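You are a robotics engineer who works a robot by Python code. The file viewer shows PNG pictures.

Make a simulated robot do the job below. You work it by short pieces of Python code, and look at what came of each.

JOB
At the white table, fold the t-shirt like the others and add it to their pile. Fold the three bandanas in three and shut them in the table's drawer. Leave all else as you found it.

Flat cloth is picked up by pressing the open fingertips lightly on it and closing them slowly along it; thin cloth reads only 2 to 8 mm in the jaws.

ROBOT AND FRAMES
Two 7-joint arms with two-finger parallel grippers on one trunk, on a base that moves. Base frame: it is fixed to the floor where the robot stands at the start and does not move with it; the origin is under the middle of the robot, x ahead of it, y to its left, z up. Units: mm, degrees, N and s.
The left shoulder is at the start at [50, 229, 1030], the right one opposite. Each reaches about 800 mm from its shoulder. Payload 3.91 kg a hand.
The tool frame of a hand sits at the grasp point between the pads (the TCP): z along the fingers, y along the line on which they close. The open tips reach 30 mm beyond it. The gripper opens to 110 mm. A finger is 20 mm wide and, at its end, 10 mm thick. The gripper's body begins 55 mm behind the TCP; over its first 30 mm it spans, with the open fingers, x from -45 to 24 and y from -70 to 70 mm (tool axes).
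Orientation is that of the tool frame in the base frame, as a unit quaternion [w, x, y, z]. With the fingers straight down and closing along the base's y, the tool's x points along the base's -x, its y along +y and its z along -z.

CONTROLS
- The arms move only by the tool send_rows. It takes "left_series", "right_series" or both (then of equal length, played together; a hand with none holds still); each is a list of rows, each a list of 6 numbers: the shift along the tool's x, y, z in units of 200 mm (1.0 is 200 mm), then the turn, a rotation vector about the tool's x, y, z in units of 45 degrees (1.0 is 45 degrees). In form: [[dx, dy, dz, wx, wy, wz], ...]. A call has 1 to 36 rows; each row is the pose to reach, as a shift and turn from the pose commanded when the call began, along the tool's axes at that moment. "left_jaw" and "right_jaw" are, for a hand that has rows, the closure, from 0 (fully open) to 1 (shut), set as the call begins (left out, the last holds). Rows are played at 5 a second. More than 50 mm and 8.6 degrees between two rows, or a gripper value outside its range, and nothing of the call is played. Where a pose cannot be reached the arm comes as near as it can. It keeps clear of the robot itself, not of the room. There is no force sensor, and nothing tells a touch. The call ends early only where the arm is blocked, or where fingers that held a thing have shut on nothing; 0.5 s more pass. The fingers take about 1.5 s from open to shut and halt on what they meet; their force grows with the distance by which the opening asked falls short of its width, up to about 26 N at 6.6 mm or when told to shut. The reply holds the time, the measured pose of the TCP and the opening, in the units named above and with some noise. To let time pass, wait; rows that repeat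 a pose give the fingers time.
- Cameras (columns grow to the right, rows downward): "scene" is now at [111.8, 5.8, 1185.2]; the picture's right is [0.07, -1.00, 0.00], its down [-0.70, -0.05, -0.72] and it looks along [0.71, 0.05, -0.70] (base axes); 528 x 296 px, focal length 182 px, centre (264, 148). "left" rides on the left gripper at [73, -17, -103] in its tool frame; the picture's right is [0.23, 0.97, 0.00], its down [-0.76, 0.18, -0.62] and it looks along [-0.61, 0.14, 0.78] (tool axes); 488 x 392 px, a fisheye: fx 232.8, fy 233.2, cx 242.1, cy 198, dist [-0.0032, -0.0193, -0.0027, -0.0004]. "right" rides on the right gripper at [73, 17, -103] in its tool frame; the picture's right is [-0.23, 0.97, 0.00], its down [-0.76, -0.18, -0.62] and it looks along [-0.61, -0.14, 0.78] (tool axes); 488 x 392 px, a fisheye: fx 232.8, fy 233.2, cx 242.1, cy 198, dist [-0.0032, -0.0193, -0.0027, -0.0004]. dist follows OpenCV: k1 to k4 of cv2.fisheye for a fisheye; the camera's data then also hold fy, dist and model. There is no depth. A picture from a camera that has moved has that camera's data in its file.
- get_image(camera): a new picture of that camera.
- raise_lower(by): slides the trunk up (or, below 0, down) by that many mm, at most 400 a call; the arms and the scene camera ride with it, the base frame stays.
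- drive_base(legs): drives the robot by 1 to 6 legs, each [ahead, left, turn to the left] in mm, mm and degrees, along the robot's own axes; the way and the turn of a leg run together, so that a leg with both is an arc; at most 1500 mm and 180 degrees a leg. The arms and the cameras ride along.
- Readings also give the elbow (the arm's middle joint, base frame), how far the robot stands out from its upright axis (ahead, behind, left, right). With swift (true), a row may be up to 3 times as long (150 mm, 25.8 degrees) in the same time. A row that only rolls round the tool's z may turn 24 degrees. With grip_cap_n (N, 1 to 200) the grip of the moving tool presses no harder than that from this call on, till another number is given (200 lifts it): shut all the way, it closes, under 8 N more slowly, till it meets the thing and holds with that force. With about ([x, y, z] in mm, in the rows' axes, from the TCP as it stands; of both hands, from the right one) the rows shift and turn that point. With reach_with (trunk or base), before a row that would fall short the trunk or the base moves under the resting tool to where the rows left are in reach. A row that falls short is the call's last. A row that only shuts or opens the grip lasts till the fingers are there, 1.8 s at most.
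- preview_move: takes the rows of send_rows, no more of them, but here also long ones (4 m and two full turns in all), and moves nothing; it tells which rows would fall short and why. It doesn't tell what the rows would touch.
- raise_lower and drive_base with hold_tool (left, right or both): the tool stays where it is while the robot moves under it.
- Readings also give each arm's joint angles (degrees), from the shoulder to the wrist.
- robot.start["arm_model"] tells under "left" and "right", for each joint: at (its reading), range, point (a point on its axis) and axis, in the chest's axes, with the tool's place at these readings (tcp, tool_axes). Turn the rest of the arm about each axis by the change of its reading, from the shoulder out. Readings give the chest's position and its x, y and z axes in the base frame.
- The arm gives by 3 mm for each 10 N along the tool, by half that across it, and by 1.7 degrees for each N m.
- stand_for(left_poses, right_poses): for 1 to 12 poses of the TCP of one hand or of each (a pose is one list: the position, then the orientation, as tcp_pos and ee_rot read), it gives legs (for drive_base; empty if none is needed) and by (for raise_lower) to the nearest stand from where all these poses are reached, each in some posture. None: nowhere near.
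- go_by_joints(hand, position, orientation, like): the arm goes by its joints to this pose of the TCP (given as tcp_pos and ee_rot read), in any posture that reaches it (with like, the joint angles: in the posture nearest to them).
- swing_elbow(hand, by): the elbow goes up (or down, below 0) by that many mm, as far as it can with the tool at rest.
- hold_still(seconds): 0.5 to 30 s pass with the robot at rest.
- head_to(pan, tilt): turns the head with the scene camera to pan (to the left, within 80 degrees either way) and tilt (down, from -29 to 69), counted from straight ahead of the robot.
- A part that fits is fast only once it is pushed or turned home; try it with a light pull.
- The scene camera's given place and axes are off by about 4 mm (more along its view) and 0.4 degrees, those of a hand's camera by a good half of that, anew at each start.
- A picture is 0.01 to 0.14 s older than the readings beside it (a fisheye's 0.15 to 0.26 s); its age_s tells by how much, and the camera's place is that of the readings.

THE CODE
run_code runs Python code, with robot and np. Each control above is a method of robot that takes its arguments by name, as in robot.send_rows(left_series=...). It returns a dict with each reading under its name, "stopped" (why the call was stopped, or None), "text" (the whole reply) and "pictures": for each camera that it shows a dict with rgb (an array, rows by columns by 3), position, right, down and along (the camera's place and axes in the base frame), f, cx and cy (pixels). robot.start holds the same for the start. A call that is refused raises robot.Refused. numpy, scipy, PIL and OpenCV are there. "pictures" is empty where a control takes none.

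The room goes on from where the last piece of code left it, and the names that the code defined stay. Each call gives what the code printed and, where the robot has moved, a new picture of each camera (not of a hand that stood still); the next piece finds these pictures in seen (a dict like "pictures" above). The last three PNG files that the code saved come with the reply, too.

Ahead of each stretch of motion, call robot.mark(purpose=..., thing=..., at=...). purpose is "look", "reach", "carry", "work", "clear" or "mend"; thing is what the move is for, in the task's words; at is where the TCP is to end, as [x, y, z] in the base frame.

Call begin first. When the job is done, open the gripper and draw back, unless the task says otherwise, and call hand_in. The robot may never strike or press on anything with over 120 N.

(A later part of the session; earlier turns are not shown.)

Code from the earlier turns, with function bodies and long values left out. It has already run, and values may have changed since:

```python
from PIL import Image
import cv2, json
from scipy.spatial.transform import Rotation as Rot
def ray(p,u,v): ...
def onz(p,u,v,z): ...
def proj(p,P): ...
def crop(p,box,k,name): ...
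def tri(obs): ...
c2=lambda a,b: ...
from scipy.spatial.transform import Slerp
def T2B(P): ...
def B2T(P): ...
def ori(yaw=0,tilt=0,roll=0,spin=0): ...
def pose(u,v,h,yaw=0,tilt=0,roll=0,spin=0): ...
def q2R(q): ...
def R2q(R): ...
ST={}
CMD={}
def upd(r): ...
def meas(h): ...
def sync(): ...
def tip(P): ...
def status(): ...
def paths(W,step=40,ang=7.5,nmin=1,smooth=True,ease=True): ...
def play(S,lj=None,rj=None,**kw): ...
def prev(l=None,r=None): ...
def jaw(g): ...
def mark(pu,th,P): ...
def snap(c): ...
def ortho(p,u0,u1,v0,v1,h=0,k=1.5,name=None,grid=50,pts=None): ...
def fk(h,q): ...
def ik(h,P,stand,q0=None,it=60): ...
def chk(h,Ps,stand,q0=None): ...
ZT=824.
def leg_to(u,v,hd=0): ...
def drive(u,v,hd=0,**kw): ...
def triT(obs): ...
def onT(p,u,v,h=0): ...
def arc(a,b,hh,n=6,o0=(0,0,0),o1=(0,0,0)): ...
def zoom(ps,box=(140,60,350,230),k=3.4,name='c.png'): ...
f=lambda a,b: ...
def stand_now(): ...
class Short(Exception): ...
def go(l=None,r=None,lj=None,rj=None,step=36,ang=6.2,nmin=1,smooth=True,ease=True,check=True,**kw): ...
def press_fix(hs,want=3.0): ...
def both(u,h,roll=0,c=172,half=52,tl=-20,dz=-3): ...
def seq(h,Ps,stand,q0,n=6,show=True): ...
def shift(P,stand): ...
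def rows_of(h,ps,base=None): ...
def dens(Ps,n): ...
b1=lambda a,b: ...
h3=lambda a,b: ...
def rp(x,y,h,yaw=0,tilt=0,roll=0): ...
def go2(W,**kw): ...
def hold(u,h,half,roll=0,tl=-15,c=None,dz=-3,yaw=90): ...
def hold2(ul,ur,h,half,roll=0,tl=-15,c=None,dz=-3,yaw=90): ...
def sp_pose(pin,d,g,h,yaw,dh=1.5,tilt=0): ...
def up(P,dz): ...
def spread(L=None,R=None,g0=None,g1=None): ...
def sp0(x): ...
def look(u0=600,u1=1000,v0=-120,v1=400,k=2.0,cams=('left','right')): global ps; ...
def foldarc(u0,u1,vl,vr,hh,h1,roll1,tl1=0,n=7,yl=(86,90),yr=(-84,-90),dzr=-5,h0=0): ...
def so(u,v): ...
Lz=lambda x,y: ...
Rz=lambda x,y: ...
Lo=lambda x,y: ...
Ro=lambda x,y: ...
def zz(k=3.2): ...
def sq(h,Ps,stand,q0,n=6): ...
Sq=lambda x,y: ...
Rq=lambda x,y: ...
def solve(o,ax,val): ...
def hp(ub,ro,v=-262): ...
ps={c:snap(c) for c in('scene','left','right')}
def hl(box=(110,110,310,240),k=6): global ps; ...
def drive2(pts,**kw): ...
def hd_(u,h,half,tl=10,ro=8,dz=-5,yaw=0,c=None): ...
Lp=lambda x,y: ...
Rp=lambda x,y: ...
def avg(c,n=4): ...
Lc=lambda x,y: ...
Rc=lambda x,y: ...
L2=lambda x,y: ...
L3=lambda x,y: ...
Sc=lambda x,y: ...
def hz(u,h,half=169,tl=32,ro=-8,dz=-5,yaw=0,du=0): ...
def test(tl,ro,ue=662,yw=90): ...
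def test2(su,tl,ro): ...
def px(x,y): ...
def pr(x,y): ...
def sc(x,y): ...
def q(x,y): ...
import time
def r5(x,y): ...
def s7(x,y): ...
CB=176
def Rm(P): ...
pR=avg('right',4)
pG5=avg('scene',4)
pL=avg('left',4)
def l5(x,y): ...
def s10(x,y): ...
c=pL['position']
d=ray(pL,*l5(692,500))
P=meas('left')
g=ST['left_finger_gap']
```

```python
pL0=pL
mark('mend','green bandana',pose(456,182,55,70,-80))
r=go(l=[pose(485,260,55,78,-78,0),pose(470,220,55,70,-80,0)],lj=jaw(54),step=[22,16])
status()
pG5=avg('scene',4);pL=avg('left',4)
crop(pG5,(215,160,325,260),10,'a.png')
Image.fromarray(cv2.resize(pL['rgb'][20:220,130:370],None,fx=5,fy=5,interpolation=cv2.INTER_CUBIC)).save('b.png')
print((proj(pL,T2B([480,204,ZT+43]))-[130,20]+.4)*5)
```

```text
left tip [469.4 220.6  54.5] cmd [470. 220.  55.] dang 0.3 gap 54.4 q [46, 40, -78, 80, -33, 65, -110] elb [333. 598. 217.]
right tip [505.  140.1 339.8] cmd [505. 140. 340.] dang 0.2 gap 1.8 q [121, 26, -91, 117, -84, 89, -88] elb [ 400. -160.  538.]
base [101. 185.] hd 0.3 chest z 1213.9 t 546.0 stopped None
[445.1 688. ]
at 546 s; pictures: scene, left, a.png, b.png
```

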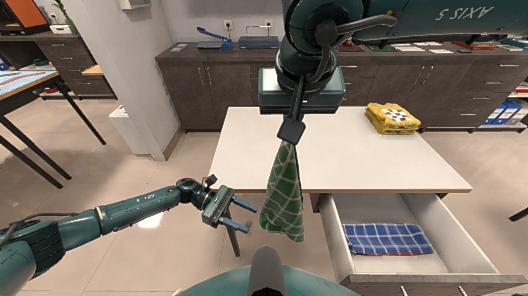

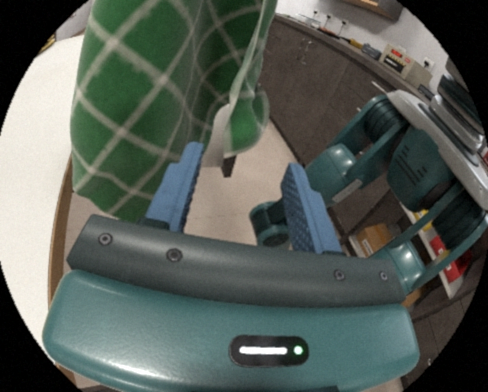

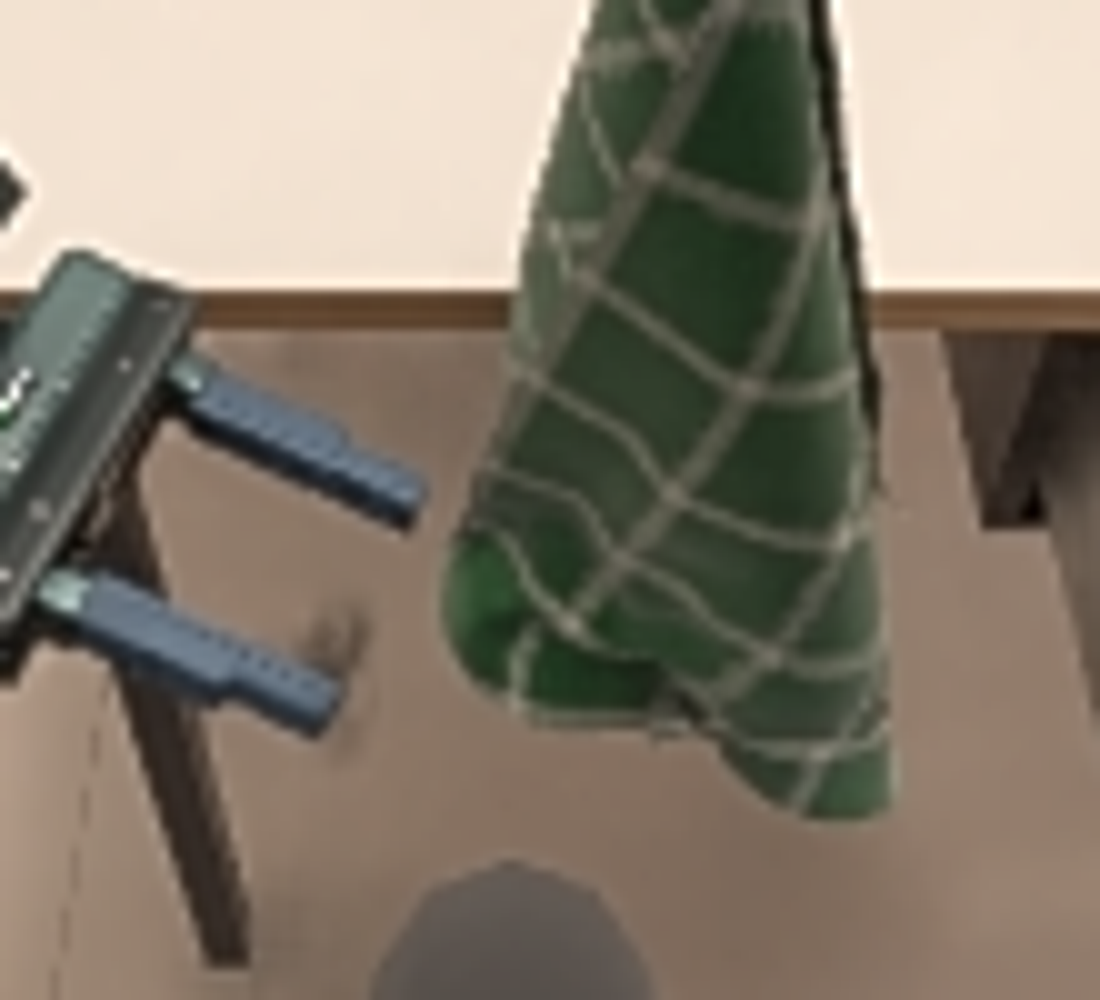

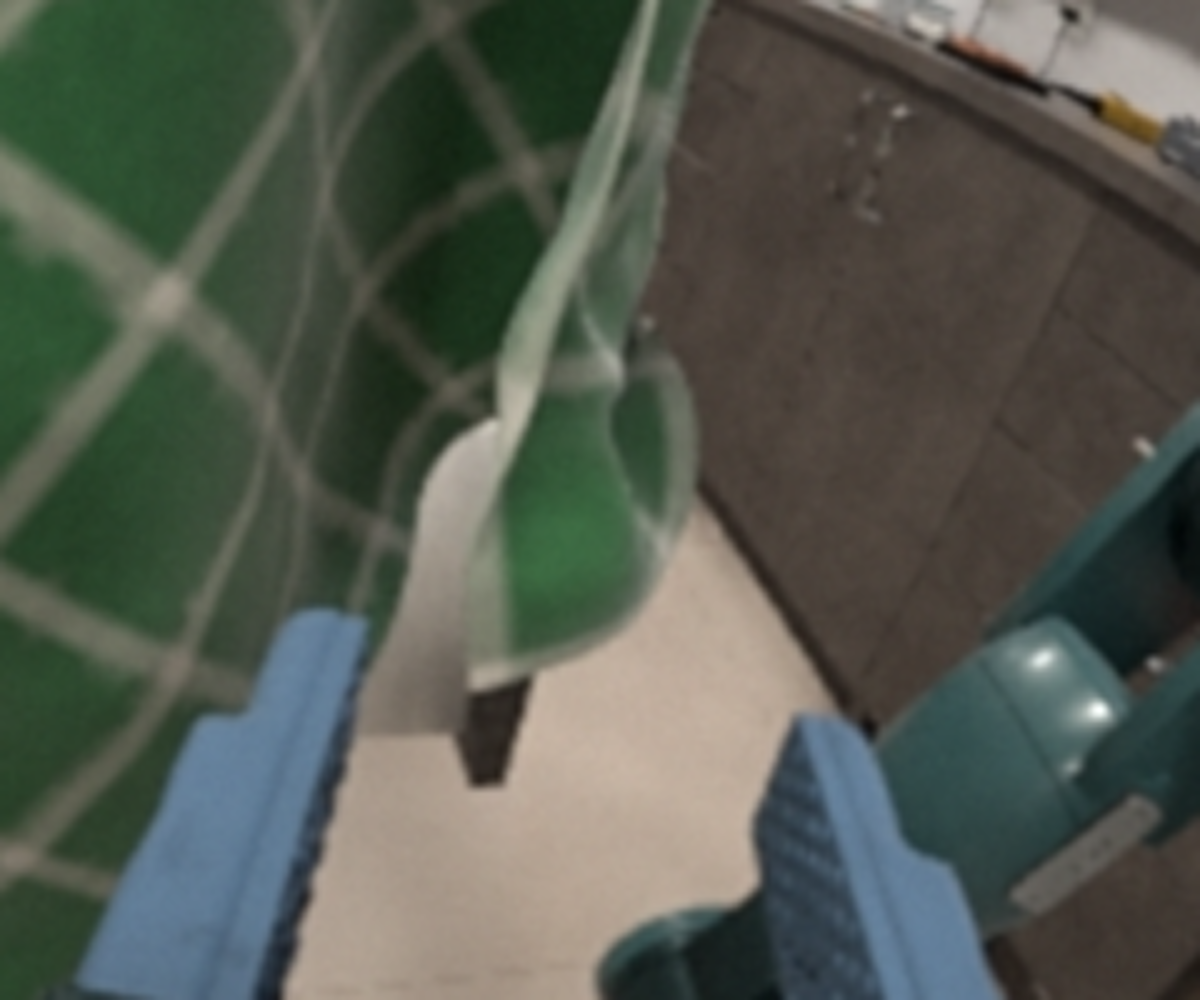

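```python
print(triT([(pL0,*l5(692,500)),(pL,130+468/5-.4,20+692/5-.4)]))
r=go(l=[pose(456,181,53,70,-80,0)],step=14)
pL1=snap('left');pS1=snap('scene')
r=play({'left':[pose(458,180,53,70,-80,0)]*4},lj=1,grip_cap_n=200)
status()
pG5=avg('scene',2);pL=avg('left',2)
Image.fromarray(np.hstack([cv2.resize(p['rgb'][180:260,225:315],None,fx=8,fy=8,interpolation=cv2.INTER_CUBIC) for p in (pS1,pG5)])).save('a.png')
Image.fromarray(np.hstack([cv2.resize(p['rgb'][20:260,130:350],None,fx=3.4,fy=3.4,interpolation=cv2.INTER_CUBIC) for p in (pL1,pL)])).save('b.png')
```

```text
(array([479.8, 211. ,  47.6]), [0.8, 0.8])
left tip [458.  180.2  52.2] cmd [458. 180.  53.] dang 0.4 gap 1.8 q [46, 36, -81, 82, -33, 59, -108] elb [342. 583. 211.]
right tip [505.  140.  339.8] cmd [505. 140. 340.] dang 0.2 gap 1.8 q [121, 26, -91, 117, -84, 89, -88] elb [ 400. -160.  538.]
base [101. 185.] hd 0.3 chest z 1214.1 t 548.5 stopped None
at 550 s; pictures: scene, left, a.png, b.png
```

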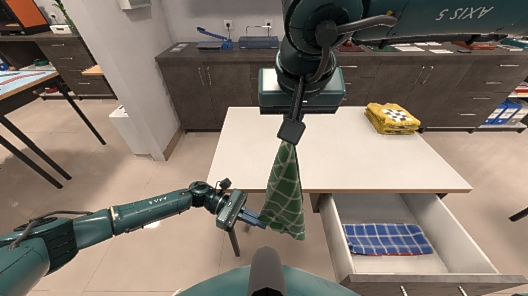

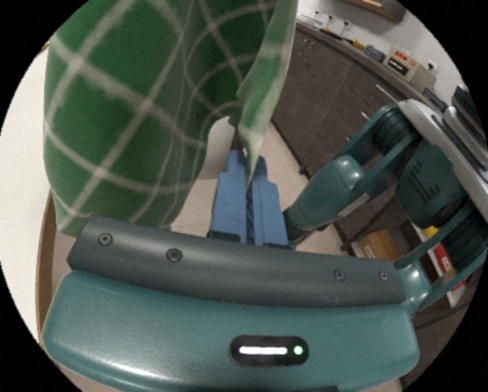

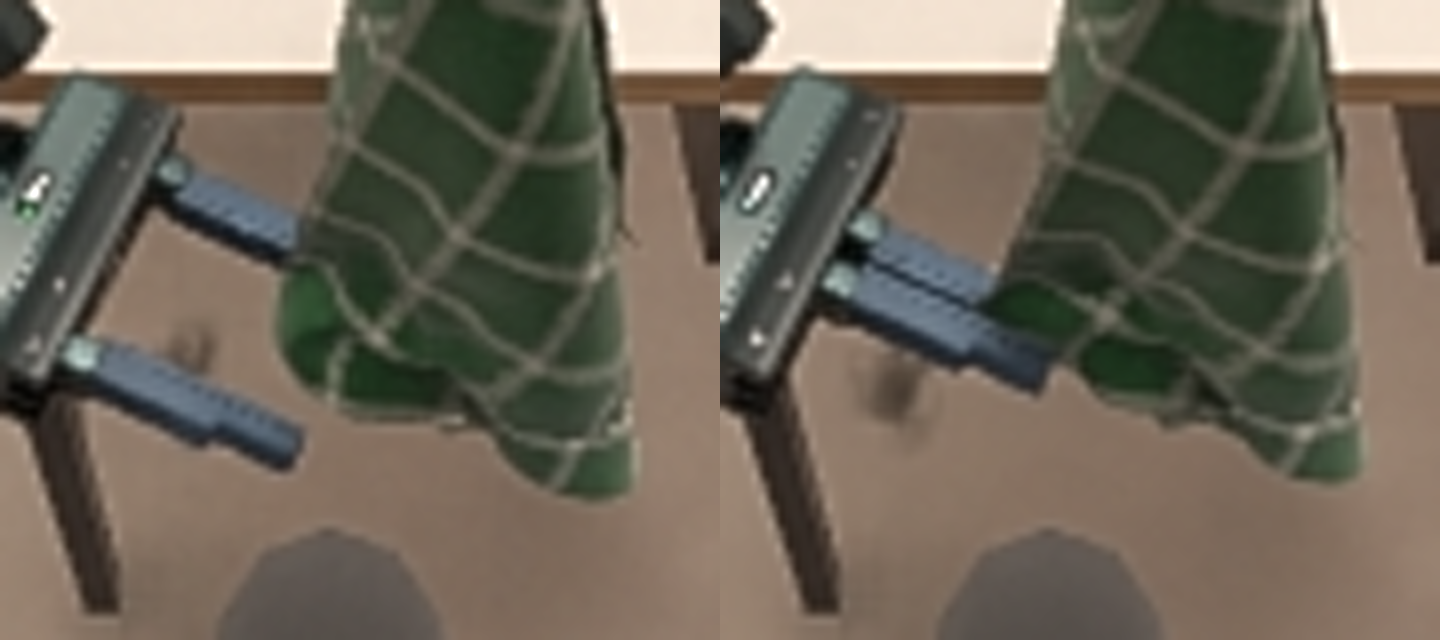

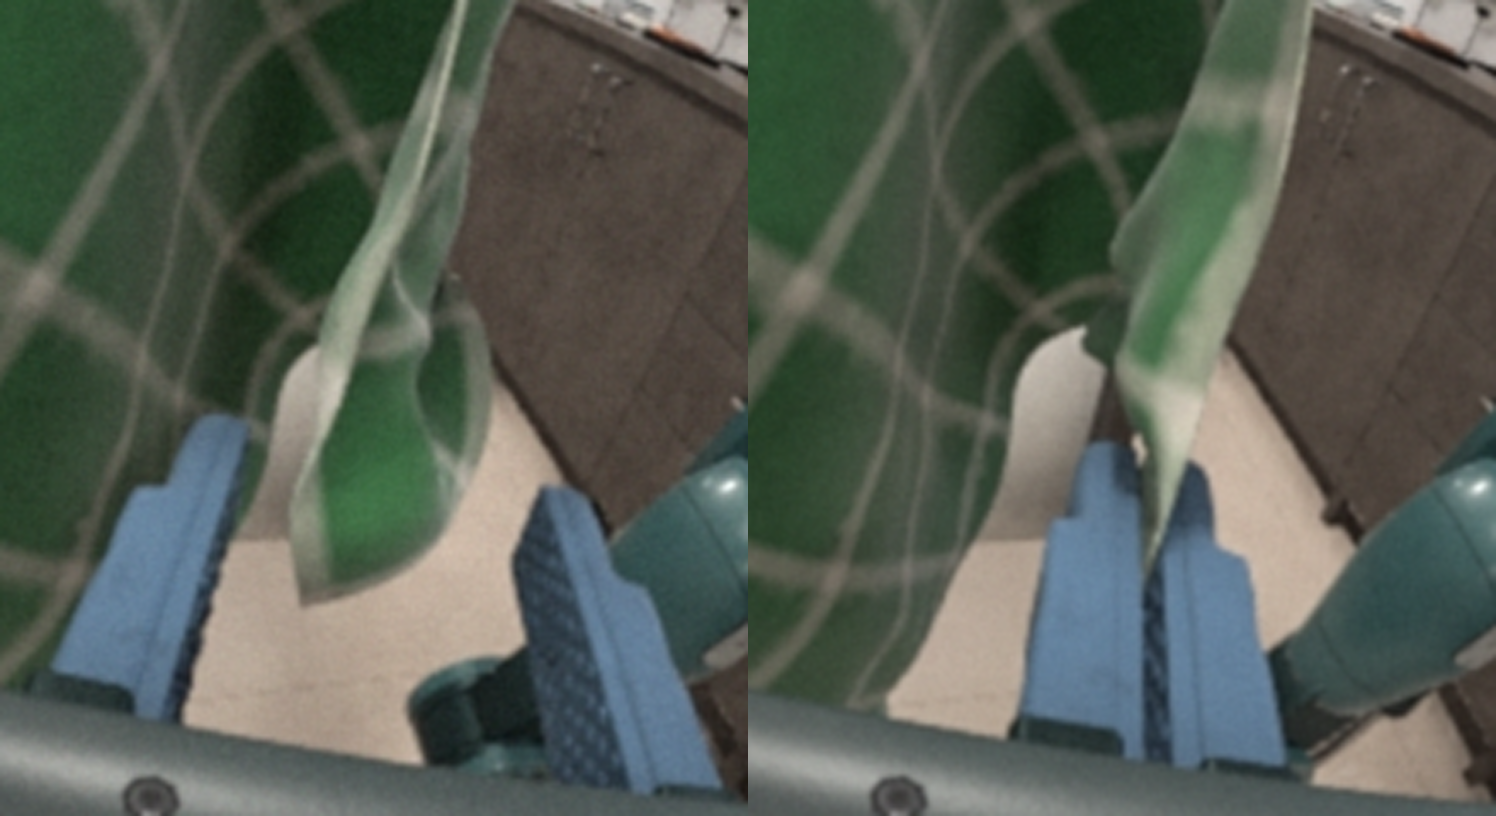

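```python
def swing(Lend,Rend,n=4,slack=5):
    L0,R0_=CMD['left'],CMD['right']
    slL=Slerp([0,1],Rot.from_matrix([L0[1],Lend[1]]));slR=Slerp([0,1],Rot.from_matrix([R0_[1],Rend[1]]))
    a0,b0,a1,b1=tip(L0),tip(R0_),tip(Lend),tip(Rend)
    d0,d1=(a0-b0)/2,(a1-b1)/2;n0,n1=np.linalg.norm(d0),np.linalg.norm(d1);om=np.arccos(d0@d1/n0/n1)
    Lw=[];Rw=[]
    for t in np.linspace(0,1,n+1)[1:]:
        c=(a0+b0)/2*(1-t)+(a1+b1)/2*t
        d=(np.sin((1-t)*om)*d0/n0+np.sin(t*om)*d1/n1)/np.sin(om)*(n0*(1-t)+n1*t-slack*np.sin(np.pi*t))
        for W,sl,s in((Lw,slL,1),(Rw,slR,-1)):
            R_=sl(t).as_matrix();p=c+s*d;W.append((T2B([p[0],p[1],ZT+p[2]])-30*R_[:,2],R_))
    return Lw,Rw
def hs(u,h,half,roll=0,tl=-18,yaw=86,dz=-5,du=0): return pose(u+du,CB+half,h,yaw,tl,-roll),pose(u-du,CB-half,h+dz,-yaw,tl,roll)
Lw,Rw=swing(*hs(530,262,146,5))
mark('work','green bandana',Lw[-1])
r=go(Lw,Rw,step=24,ang=5.5)
status()
pG5=avg('scene',2)
crop(pG5,(130,40,420,280),4,'a.png')
ortho(pG5,560,1250,-300,450,0,1.0,'b.png')
```

```text
left tip [529.7 322.2 262.6] cmd [530. 322. 262.] dang 0.1 gap 1.8 q [104, 51, -92, 112, -73, 77, -32] elb [355. 643. 441.]
right tip [530.2  29.9 256.6] cmd [530.  30. 257.] dang 0.2 gap 1.8 q [109, 54, -99, 113, -71, 74, -36] elb [ 340. -283.  451.]
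base [101. 185.] hd 0.3 chest z 1213.8 t 553.6 stopped None
at 555 s; pictures: scene, right, left, a.png, b.png
```

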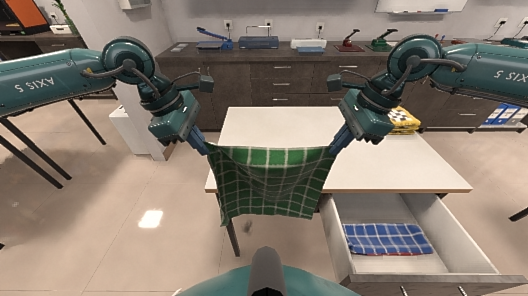

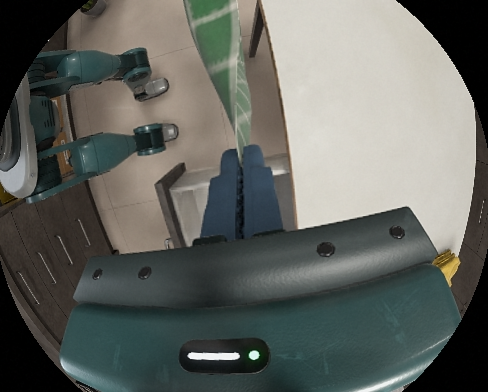

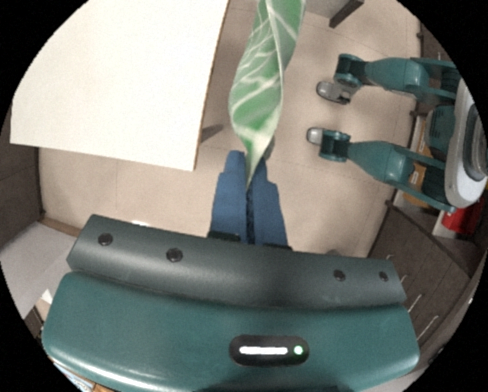

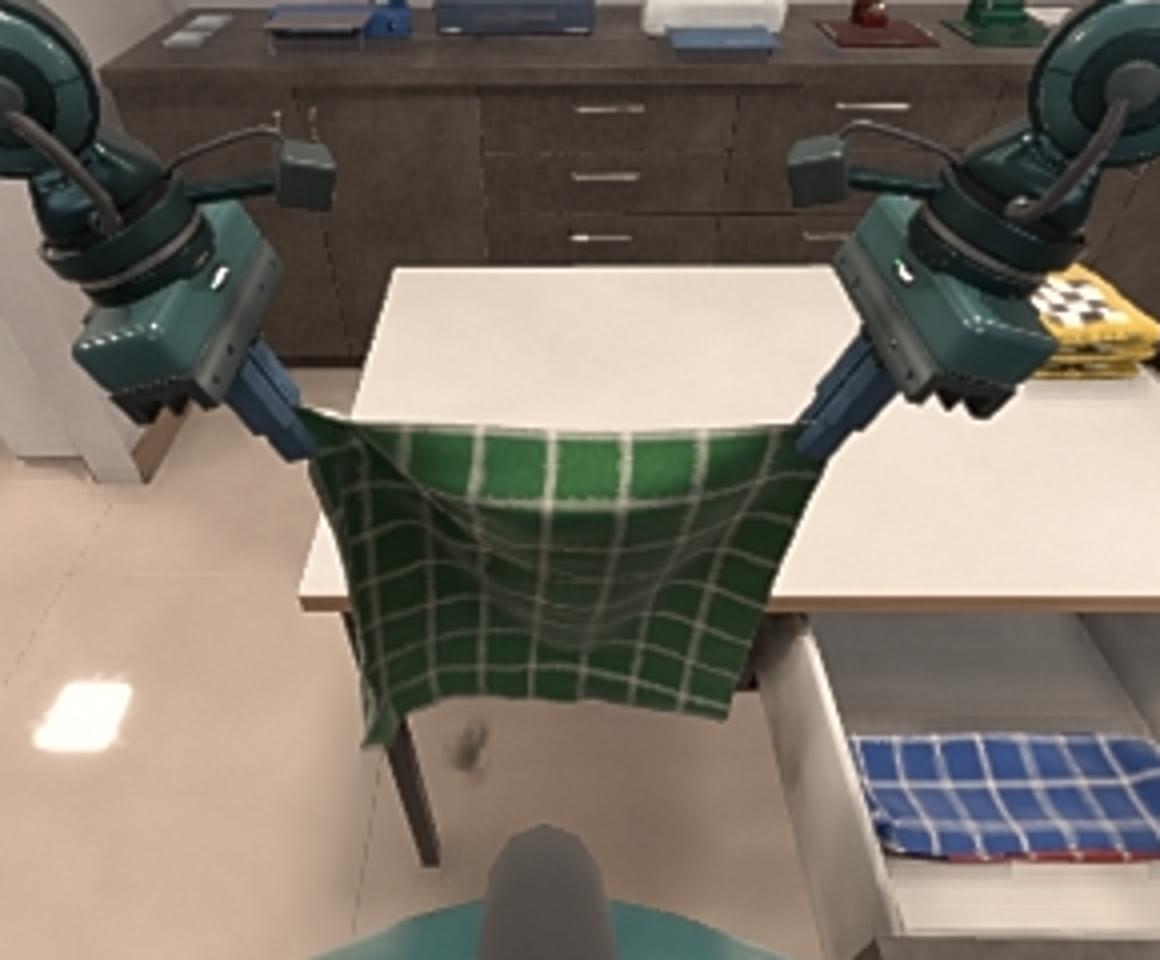

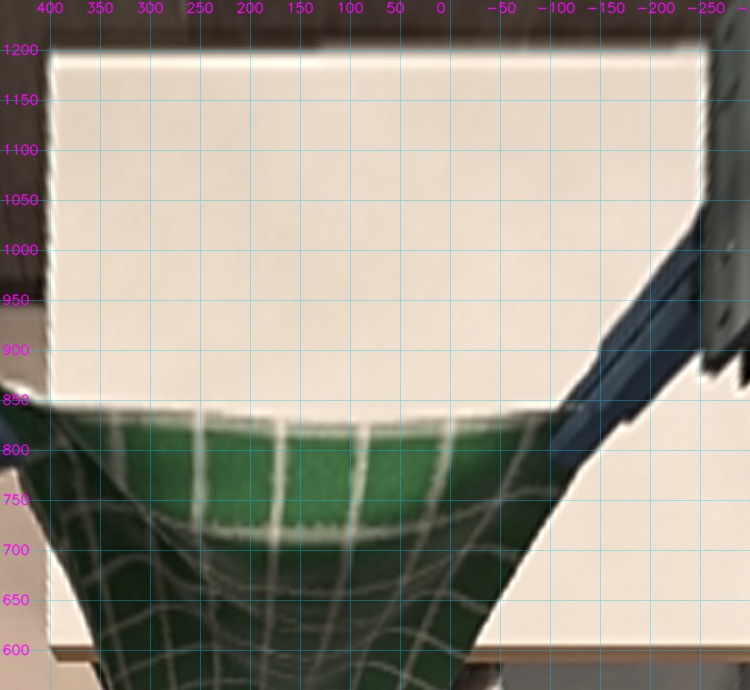

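```python
W=[hs(540,215,154,5),hs(552,150,156,5),hs(590,90,157,6),hs(655,55,157,8)]
mark('work','green bandana',W[-1][0])
r=go2(W,step=22)
status()
pG5=avg('scene',2)
crop(pG5,(150,120,400,280),5,'a.png')
```

```text
left tip [654.9 332.6  54.7] cmd [655. 333.  55.] dang 0.3 gap 1.8 q [82, 37, -101, 79, -84, 56, -54] elb [408. 586. 349.]
right tip [654.6  19.8  49.8] cmd [655.  19.  50.] dang 0.3 gap 1.8 q [84, 39, -105, 79, -79, 54, -57] elb [ 405. -222.  358.]
base [101. 185.] hd 0.3 chest z 1213.9 t 557.8 stopped None
at 559 s; pictures: scene, right, left, a.png
```

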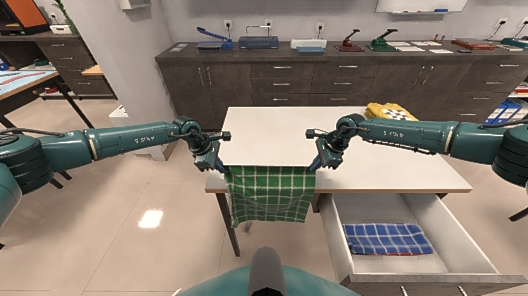

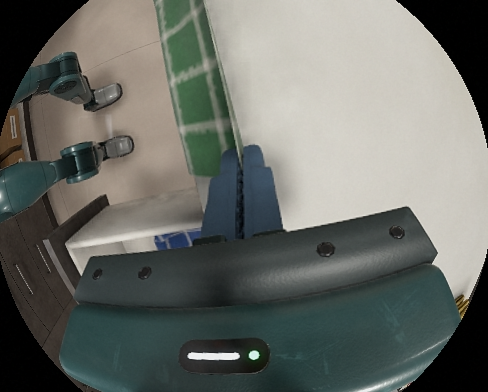

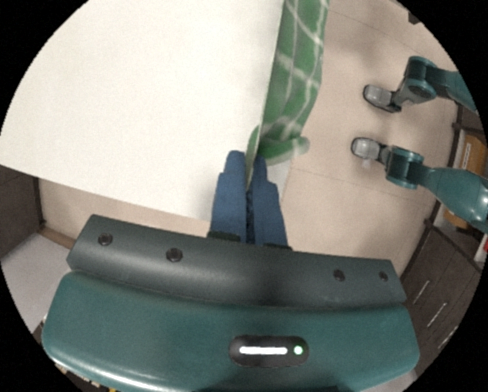

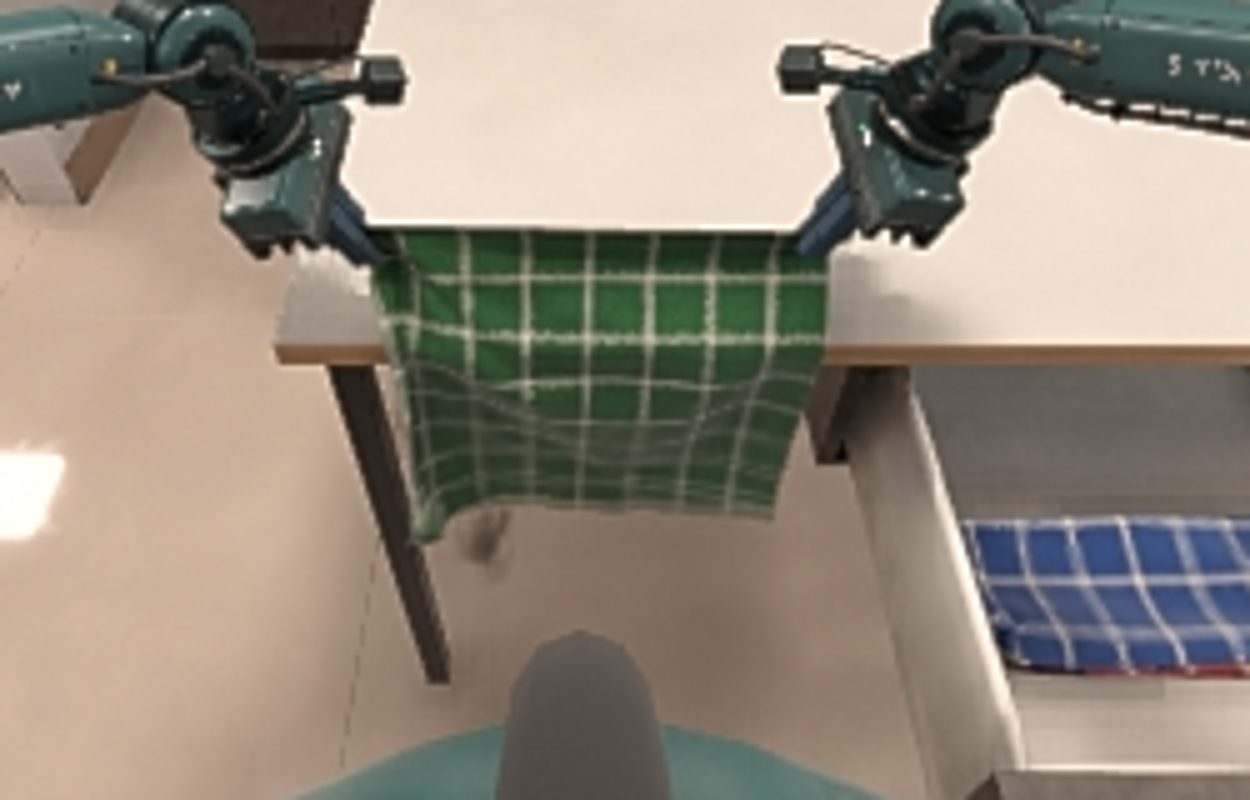

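```python
def hs(u,h,half=157,roll=0,yaw=88,dz=-5,du=0,tl=(-4,-18),dl=3): return pose(u+du,CB+half+dl,h,yaw,tl[0],-roll),pose(u-du,CB-half,h+dz,-yaw,tl[1],roll)
mark('work','green bandana',hs(925,42,157,12)[0])
r=go2([hs(682,42,157,12)],step=14)
r=drive2([(345,186,0)])
status()
look(580,1080,-80,420,k=1.9)
```

```text
left tip [928.6 333.4  41.5] cmd [928.6 333.4  41.5] dang 0.0 gap 1.8 q [85, 29, -107, 76, -96, 59, -42] elb [678. 546. 359.]
right tip [926.9  16.4  36.2] cmd [926.9  16.4  36.2] dang 0.0 gap 1.8 q [82, 36, -105, 75, -82, 49, -55] elb [ 654. -213.  349.]
base [347. 186.] hd -0.1 chest z 1214.0 t 564.0 stopped None
at 564 s; pictures: scene, right, left, a.png, b.png
```

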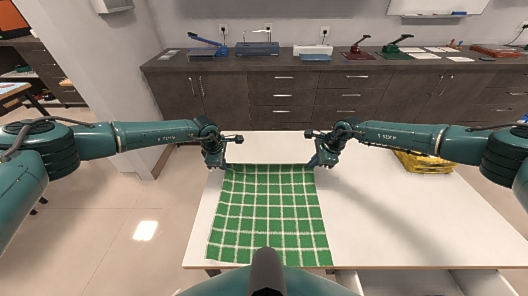

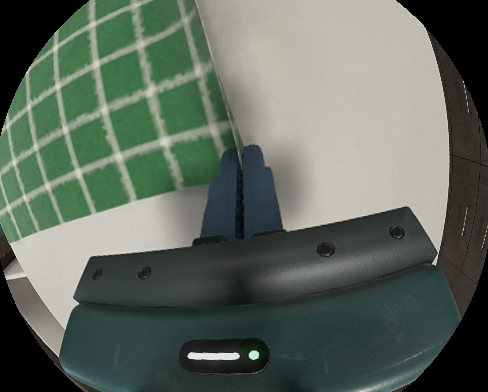

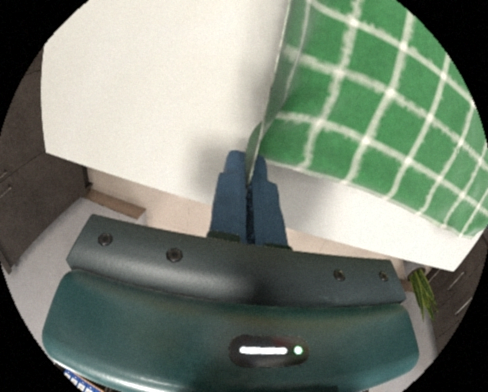

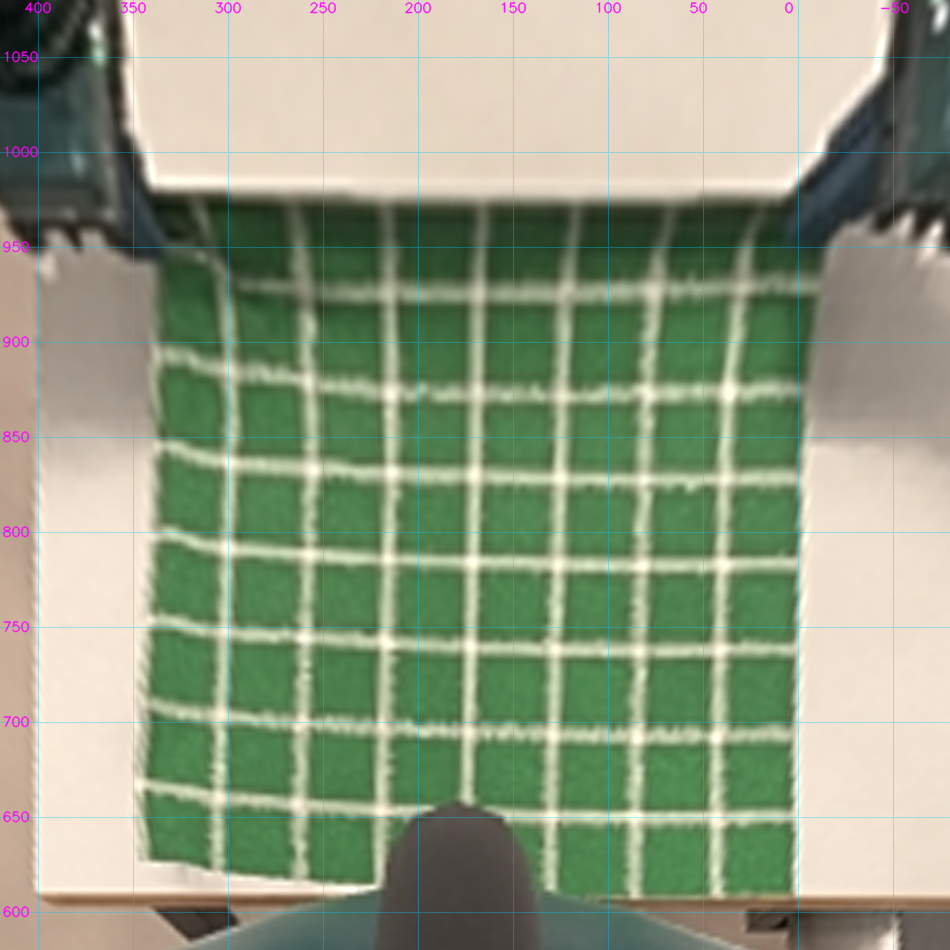

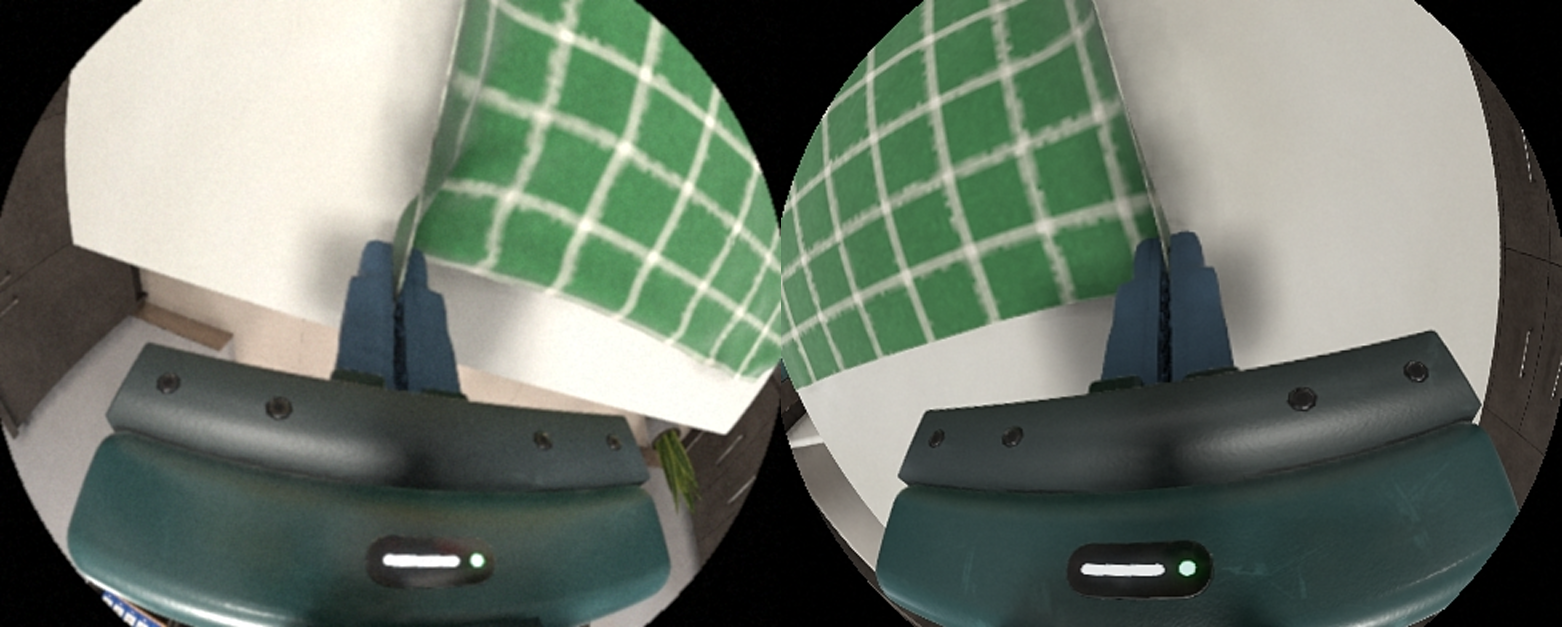

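```python
mark('work','green bandana',hs(965,42,157,14)[0])
r=go2([hs(967,40,157,16,du=-4)],step=14)
status()
look(580,1080,-80,420,k=1.9,cams=())
```

```text
left tip [963.4 336.3  40.3] cmd [963. 336.  40.] dang 0.1 gap 1.8 q [84, 26, -106, 68, -98, 56, -44] elb [684. 532. 352.]
right tip [971.2  19.8  35.1] cmd [971.  19.  35.] dang 0.3 gap 1.8 q [80, 31, -103, 64, -81, 48, -60] elb [ 668. -187.  339.]
base [347. 187.] hd -0.1 chest z 1214.0 t 565.4 stopped None
at 566 s; pictures: scene, right, left, a.png
```

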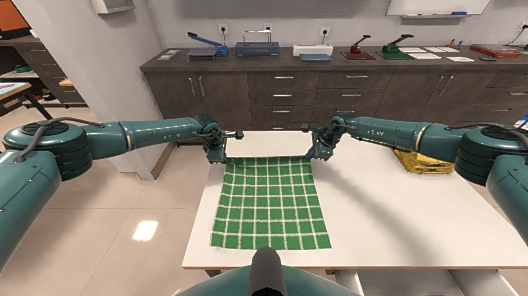

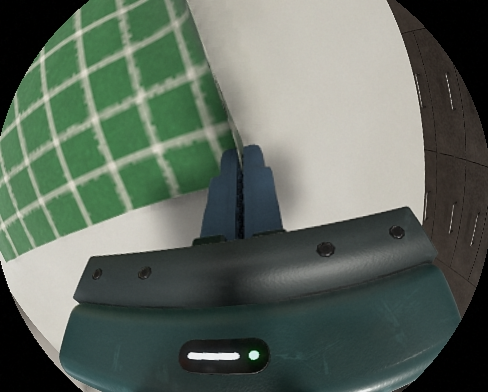

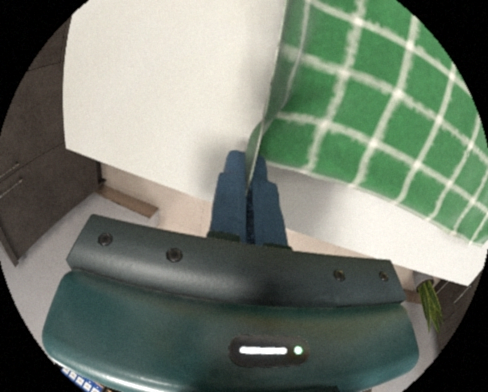

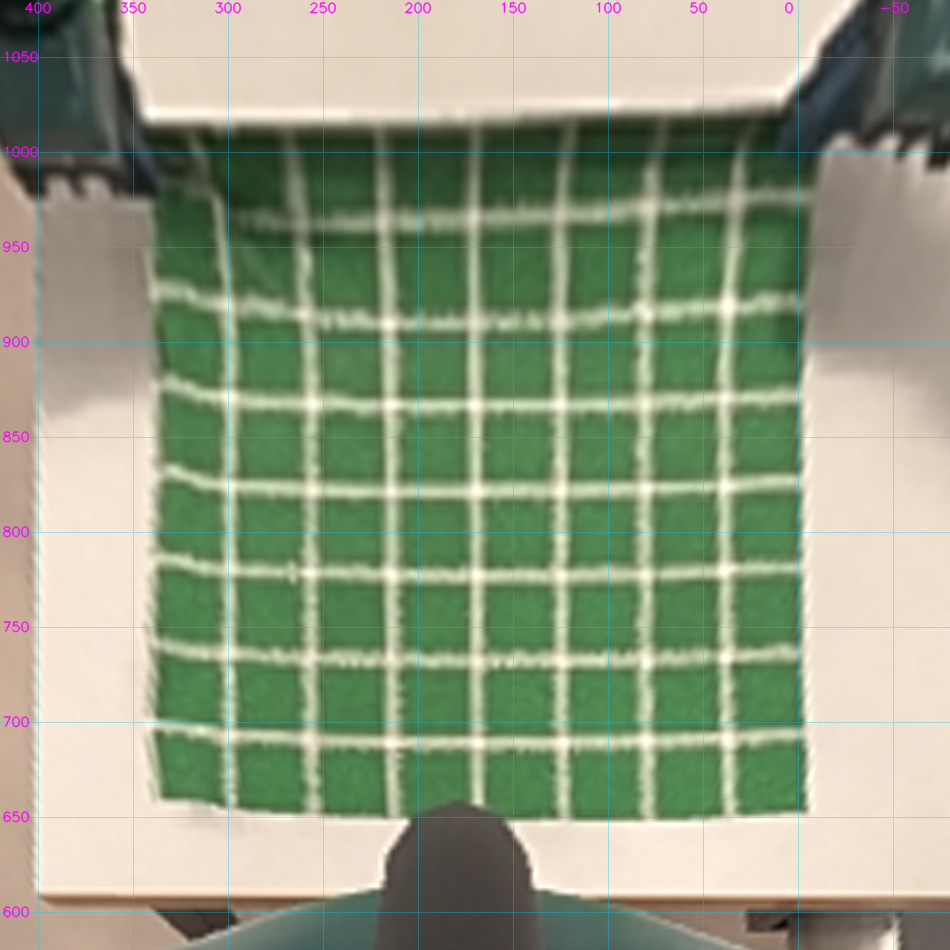

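```python
W=[hs(935,72,157,18,du=-2),hs(880,88,157,24,du=1),hs(825,62,157,31,du=3,tl=(-2,-12)),hs(783,19,157,36,du=4,tl=(0,-8),dl=4)]
mark('work','green bandana',W[-1][0])
r=go2(W,step=17)
status()
look(580,1000,-80,420,k=1.9)
a=ortho(ps['left'],700,930,200,390,3,3.2);b=ortho(ps['right'],700,930,-40,150,-2,3.2)
Image.fromarray(np.hstack([a,b])).save('c.png')
```

```text
left tip [787.  336.4  19.4] cmd [787. 337.  19.] dang 0.2 gap 1.8 q [78, 43, -118, 122, -158, 68, 12] elb [632. 610. 329.]
right tip [779.2  19.3  13.8] cmd [779.  19.  14.] dang 0.3 gap 1.8 q [73, 51, -115, 124, -163, 58, 12] elb [ 593. -275.  321.]
base [347. 187.] hd -0.1 chest z 1214.0 t 569.0 stopped None
at 569 s; pictures: scene, right, left, a.png, b.png, c.png
```

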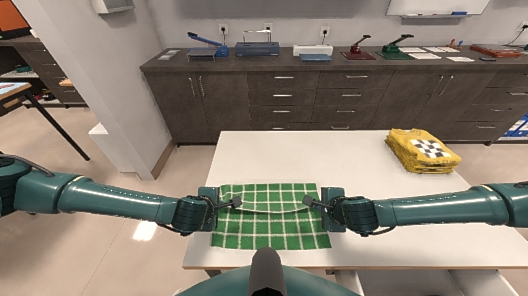

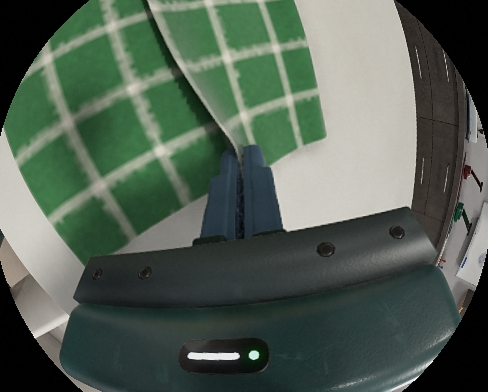

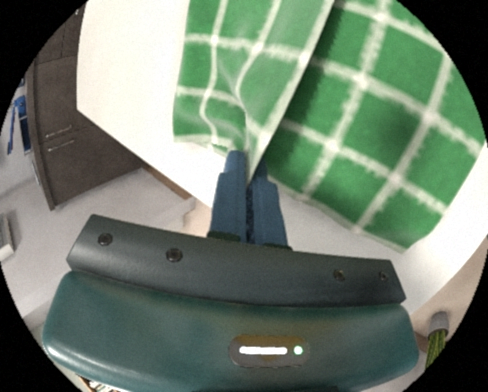

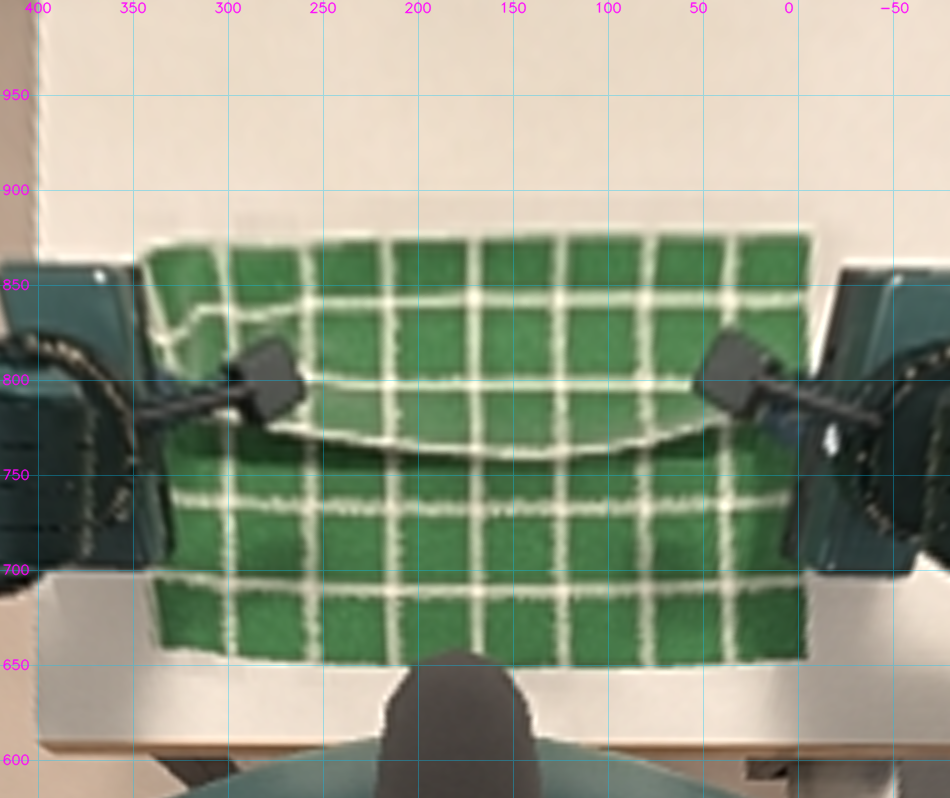

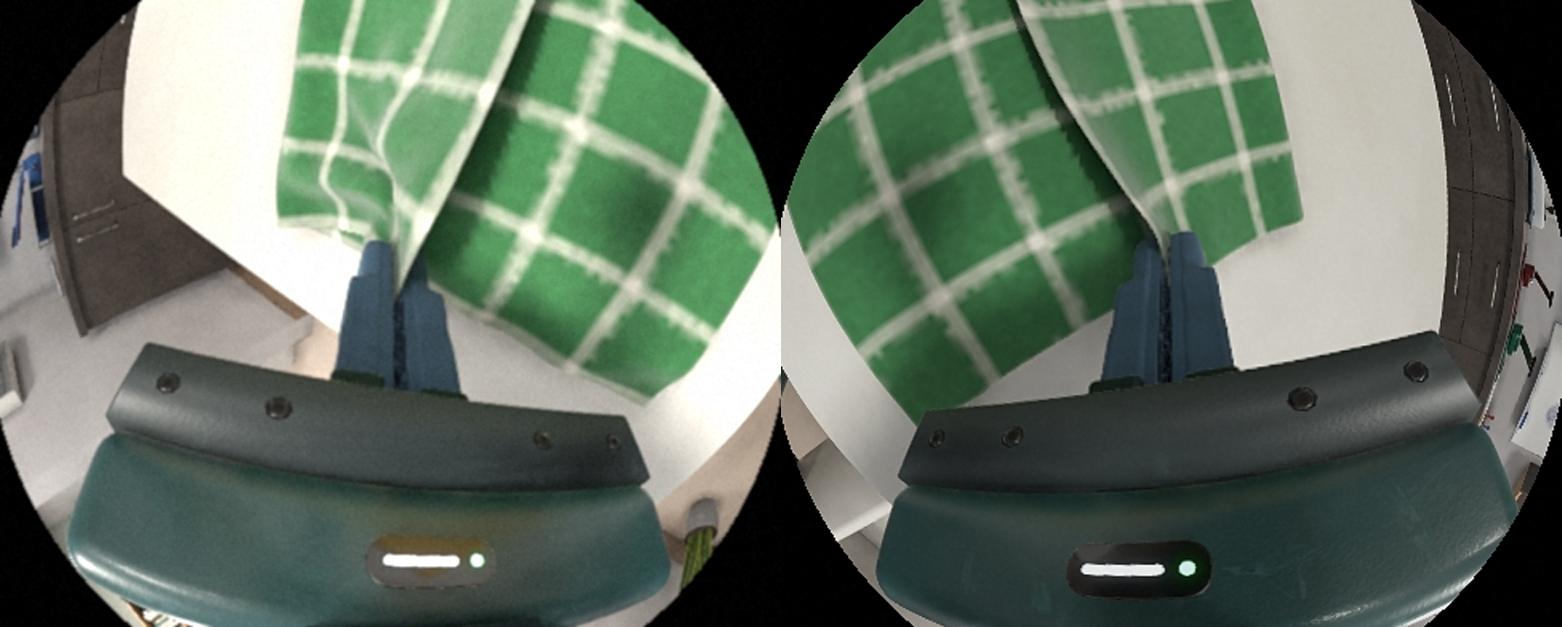

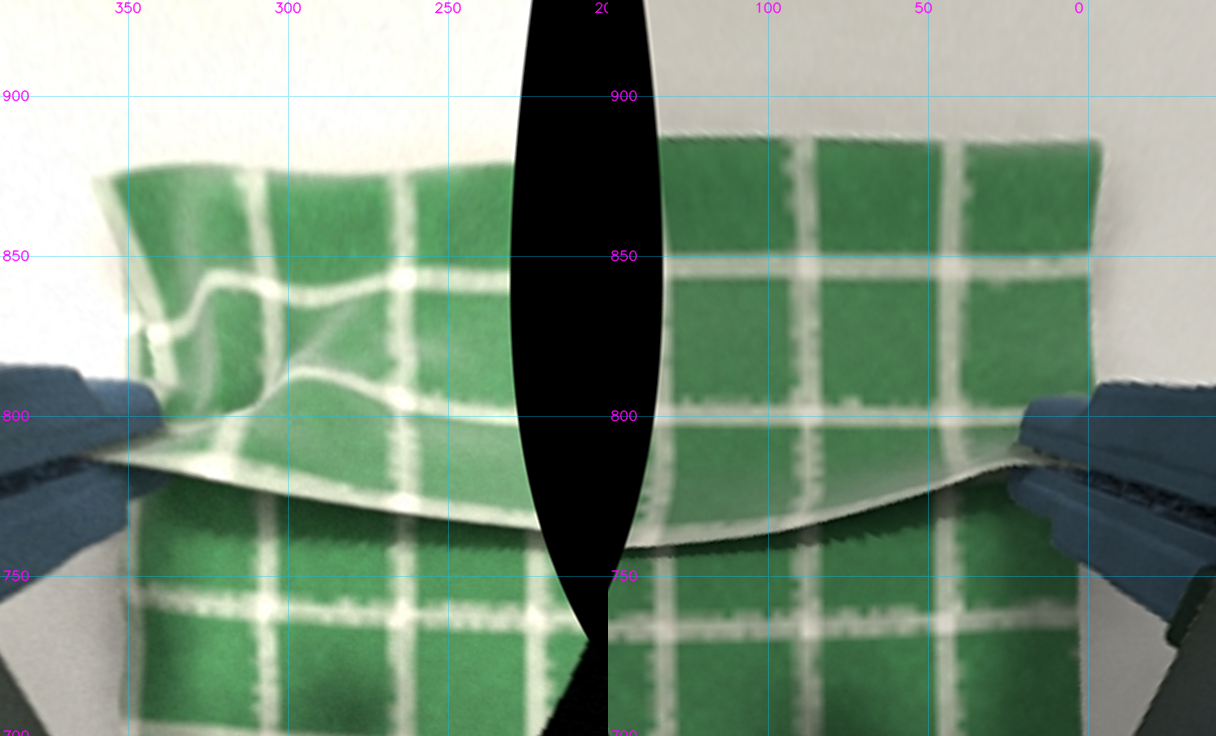

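```python
mark('clear','green bandana',pose(745,338,45,88,0,-28))
W=[hs(779,18,157,36,du=4,tl=(0,-8),dl=4),hs(760,19,158,35,du=4,tl=(0,-6),dl=4),hs(742,30,159,32,du=4,tl=(0,-3),dl=4),hs(760,72,156,20,du=2,tl=(0,0),dl=2)]
r=go2(W,lj=jaw(14),rj=jaw(14),step=[3,9,16,28])
mark('reach','green bandana',pose(862,320,2,90))
r=go([pose(820,328,68,90,0,-8),pose(862,320,36,90,0,0)],[pose(820,20,63,-90,0,8),pose(866,24,31,-90,0,0)],lj=jaw(30),rj=jaw(30),step=28)
status()
look(580,1000,-80,420,k=1.9)
a=ortho(ps['left'],730,920,230,380,3,4);b=ortho(ps['right'],730,920,-40,110,-2,4)
Image.fromarray(np.hstack([a,b])).save('c.png')
```

```text
left tip [861.2 319.6  35.4] cmd [862. 320.  36.] dang 0.2 gap 29.8 q [84, 27, -106, 81, -92, 70, -35] elb [682. 539. 356.]
right tip [865.6  24.5  30.8] cmd [866.  24.  31.] dang 0.2 gap 29.8 q [83, 30, -105, 80, -93, 71, -39] elb [ 673. -183.  350.]
base [347. 187.] hd -0.1 chest z 1213.5 t 573.1 stopped None
at 573 s; pictures: scene, right, left, a.png, b.png, c.png
```

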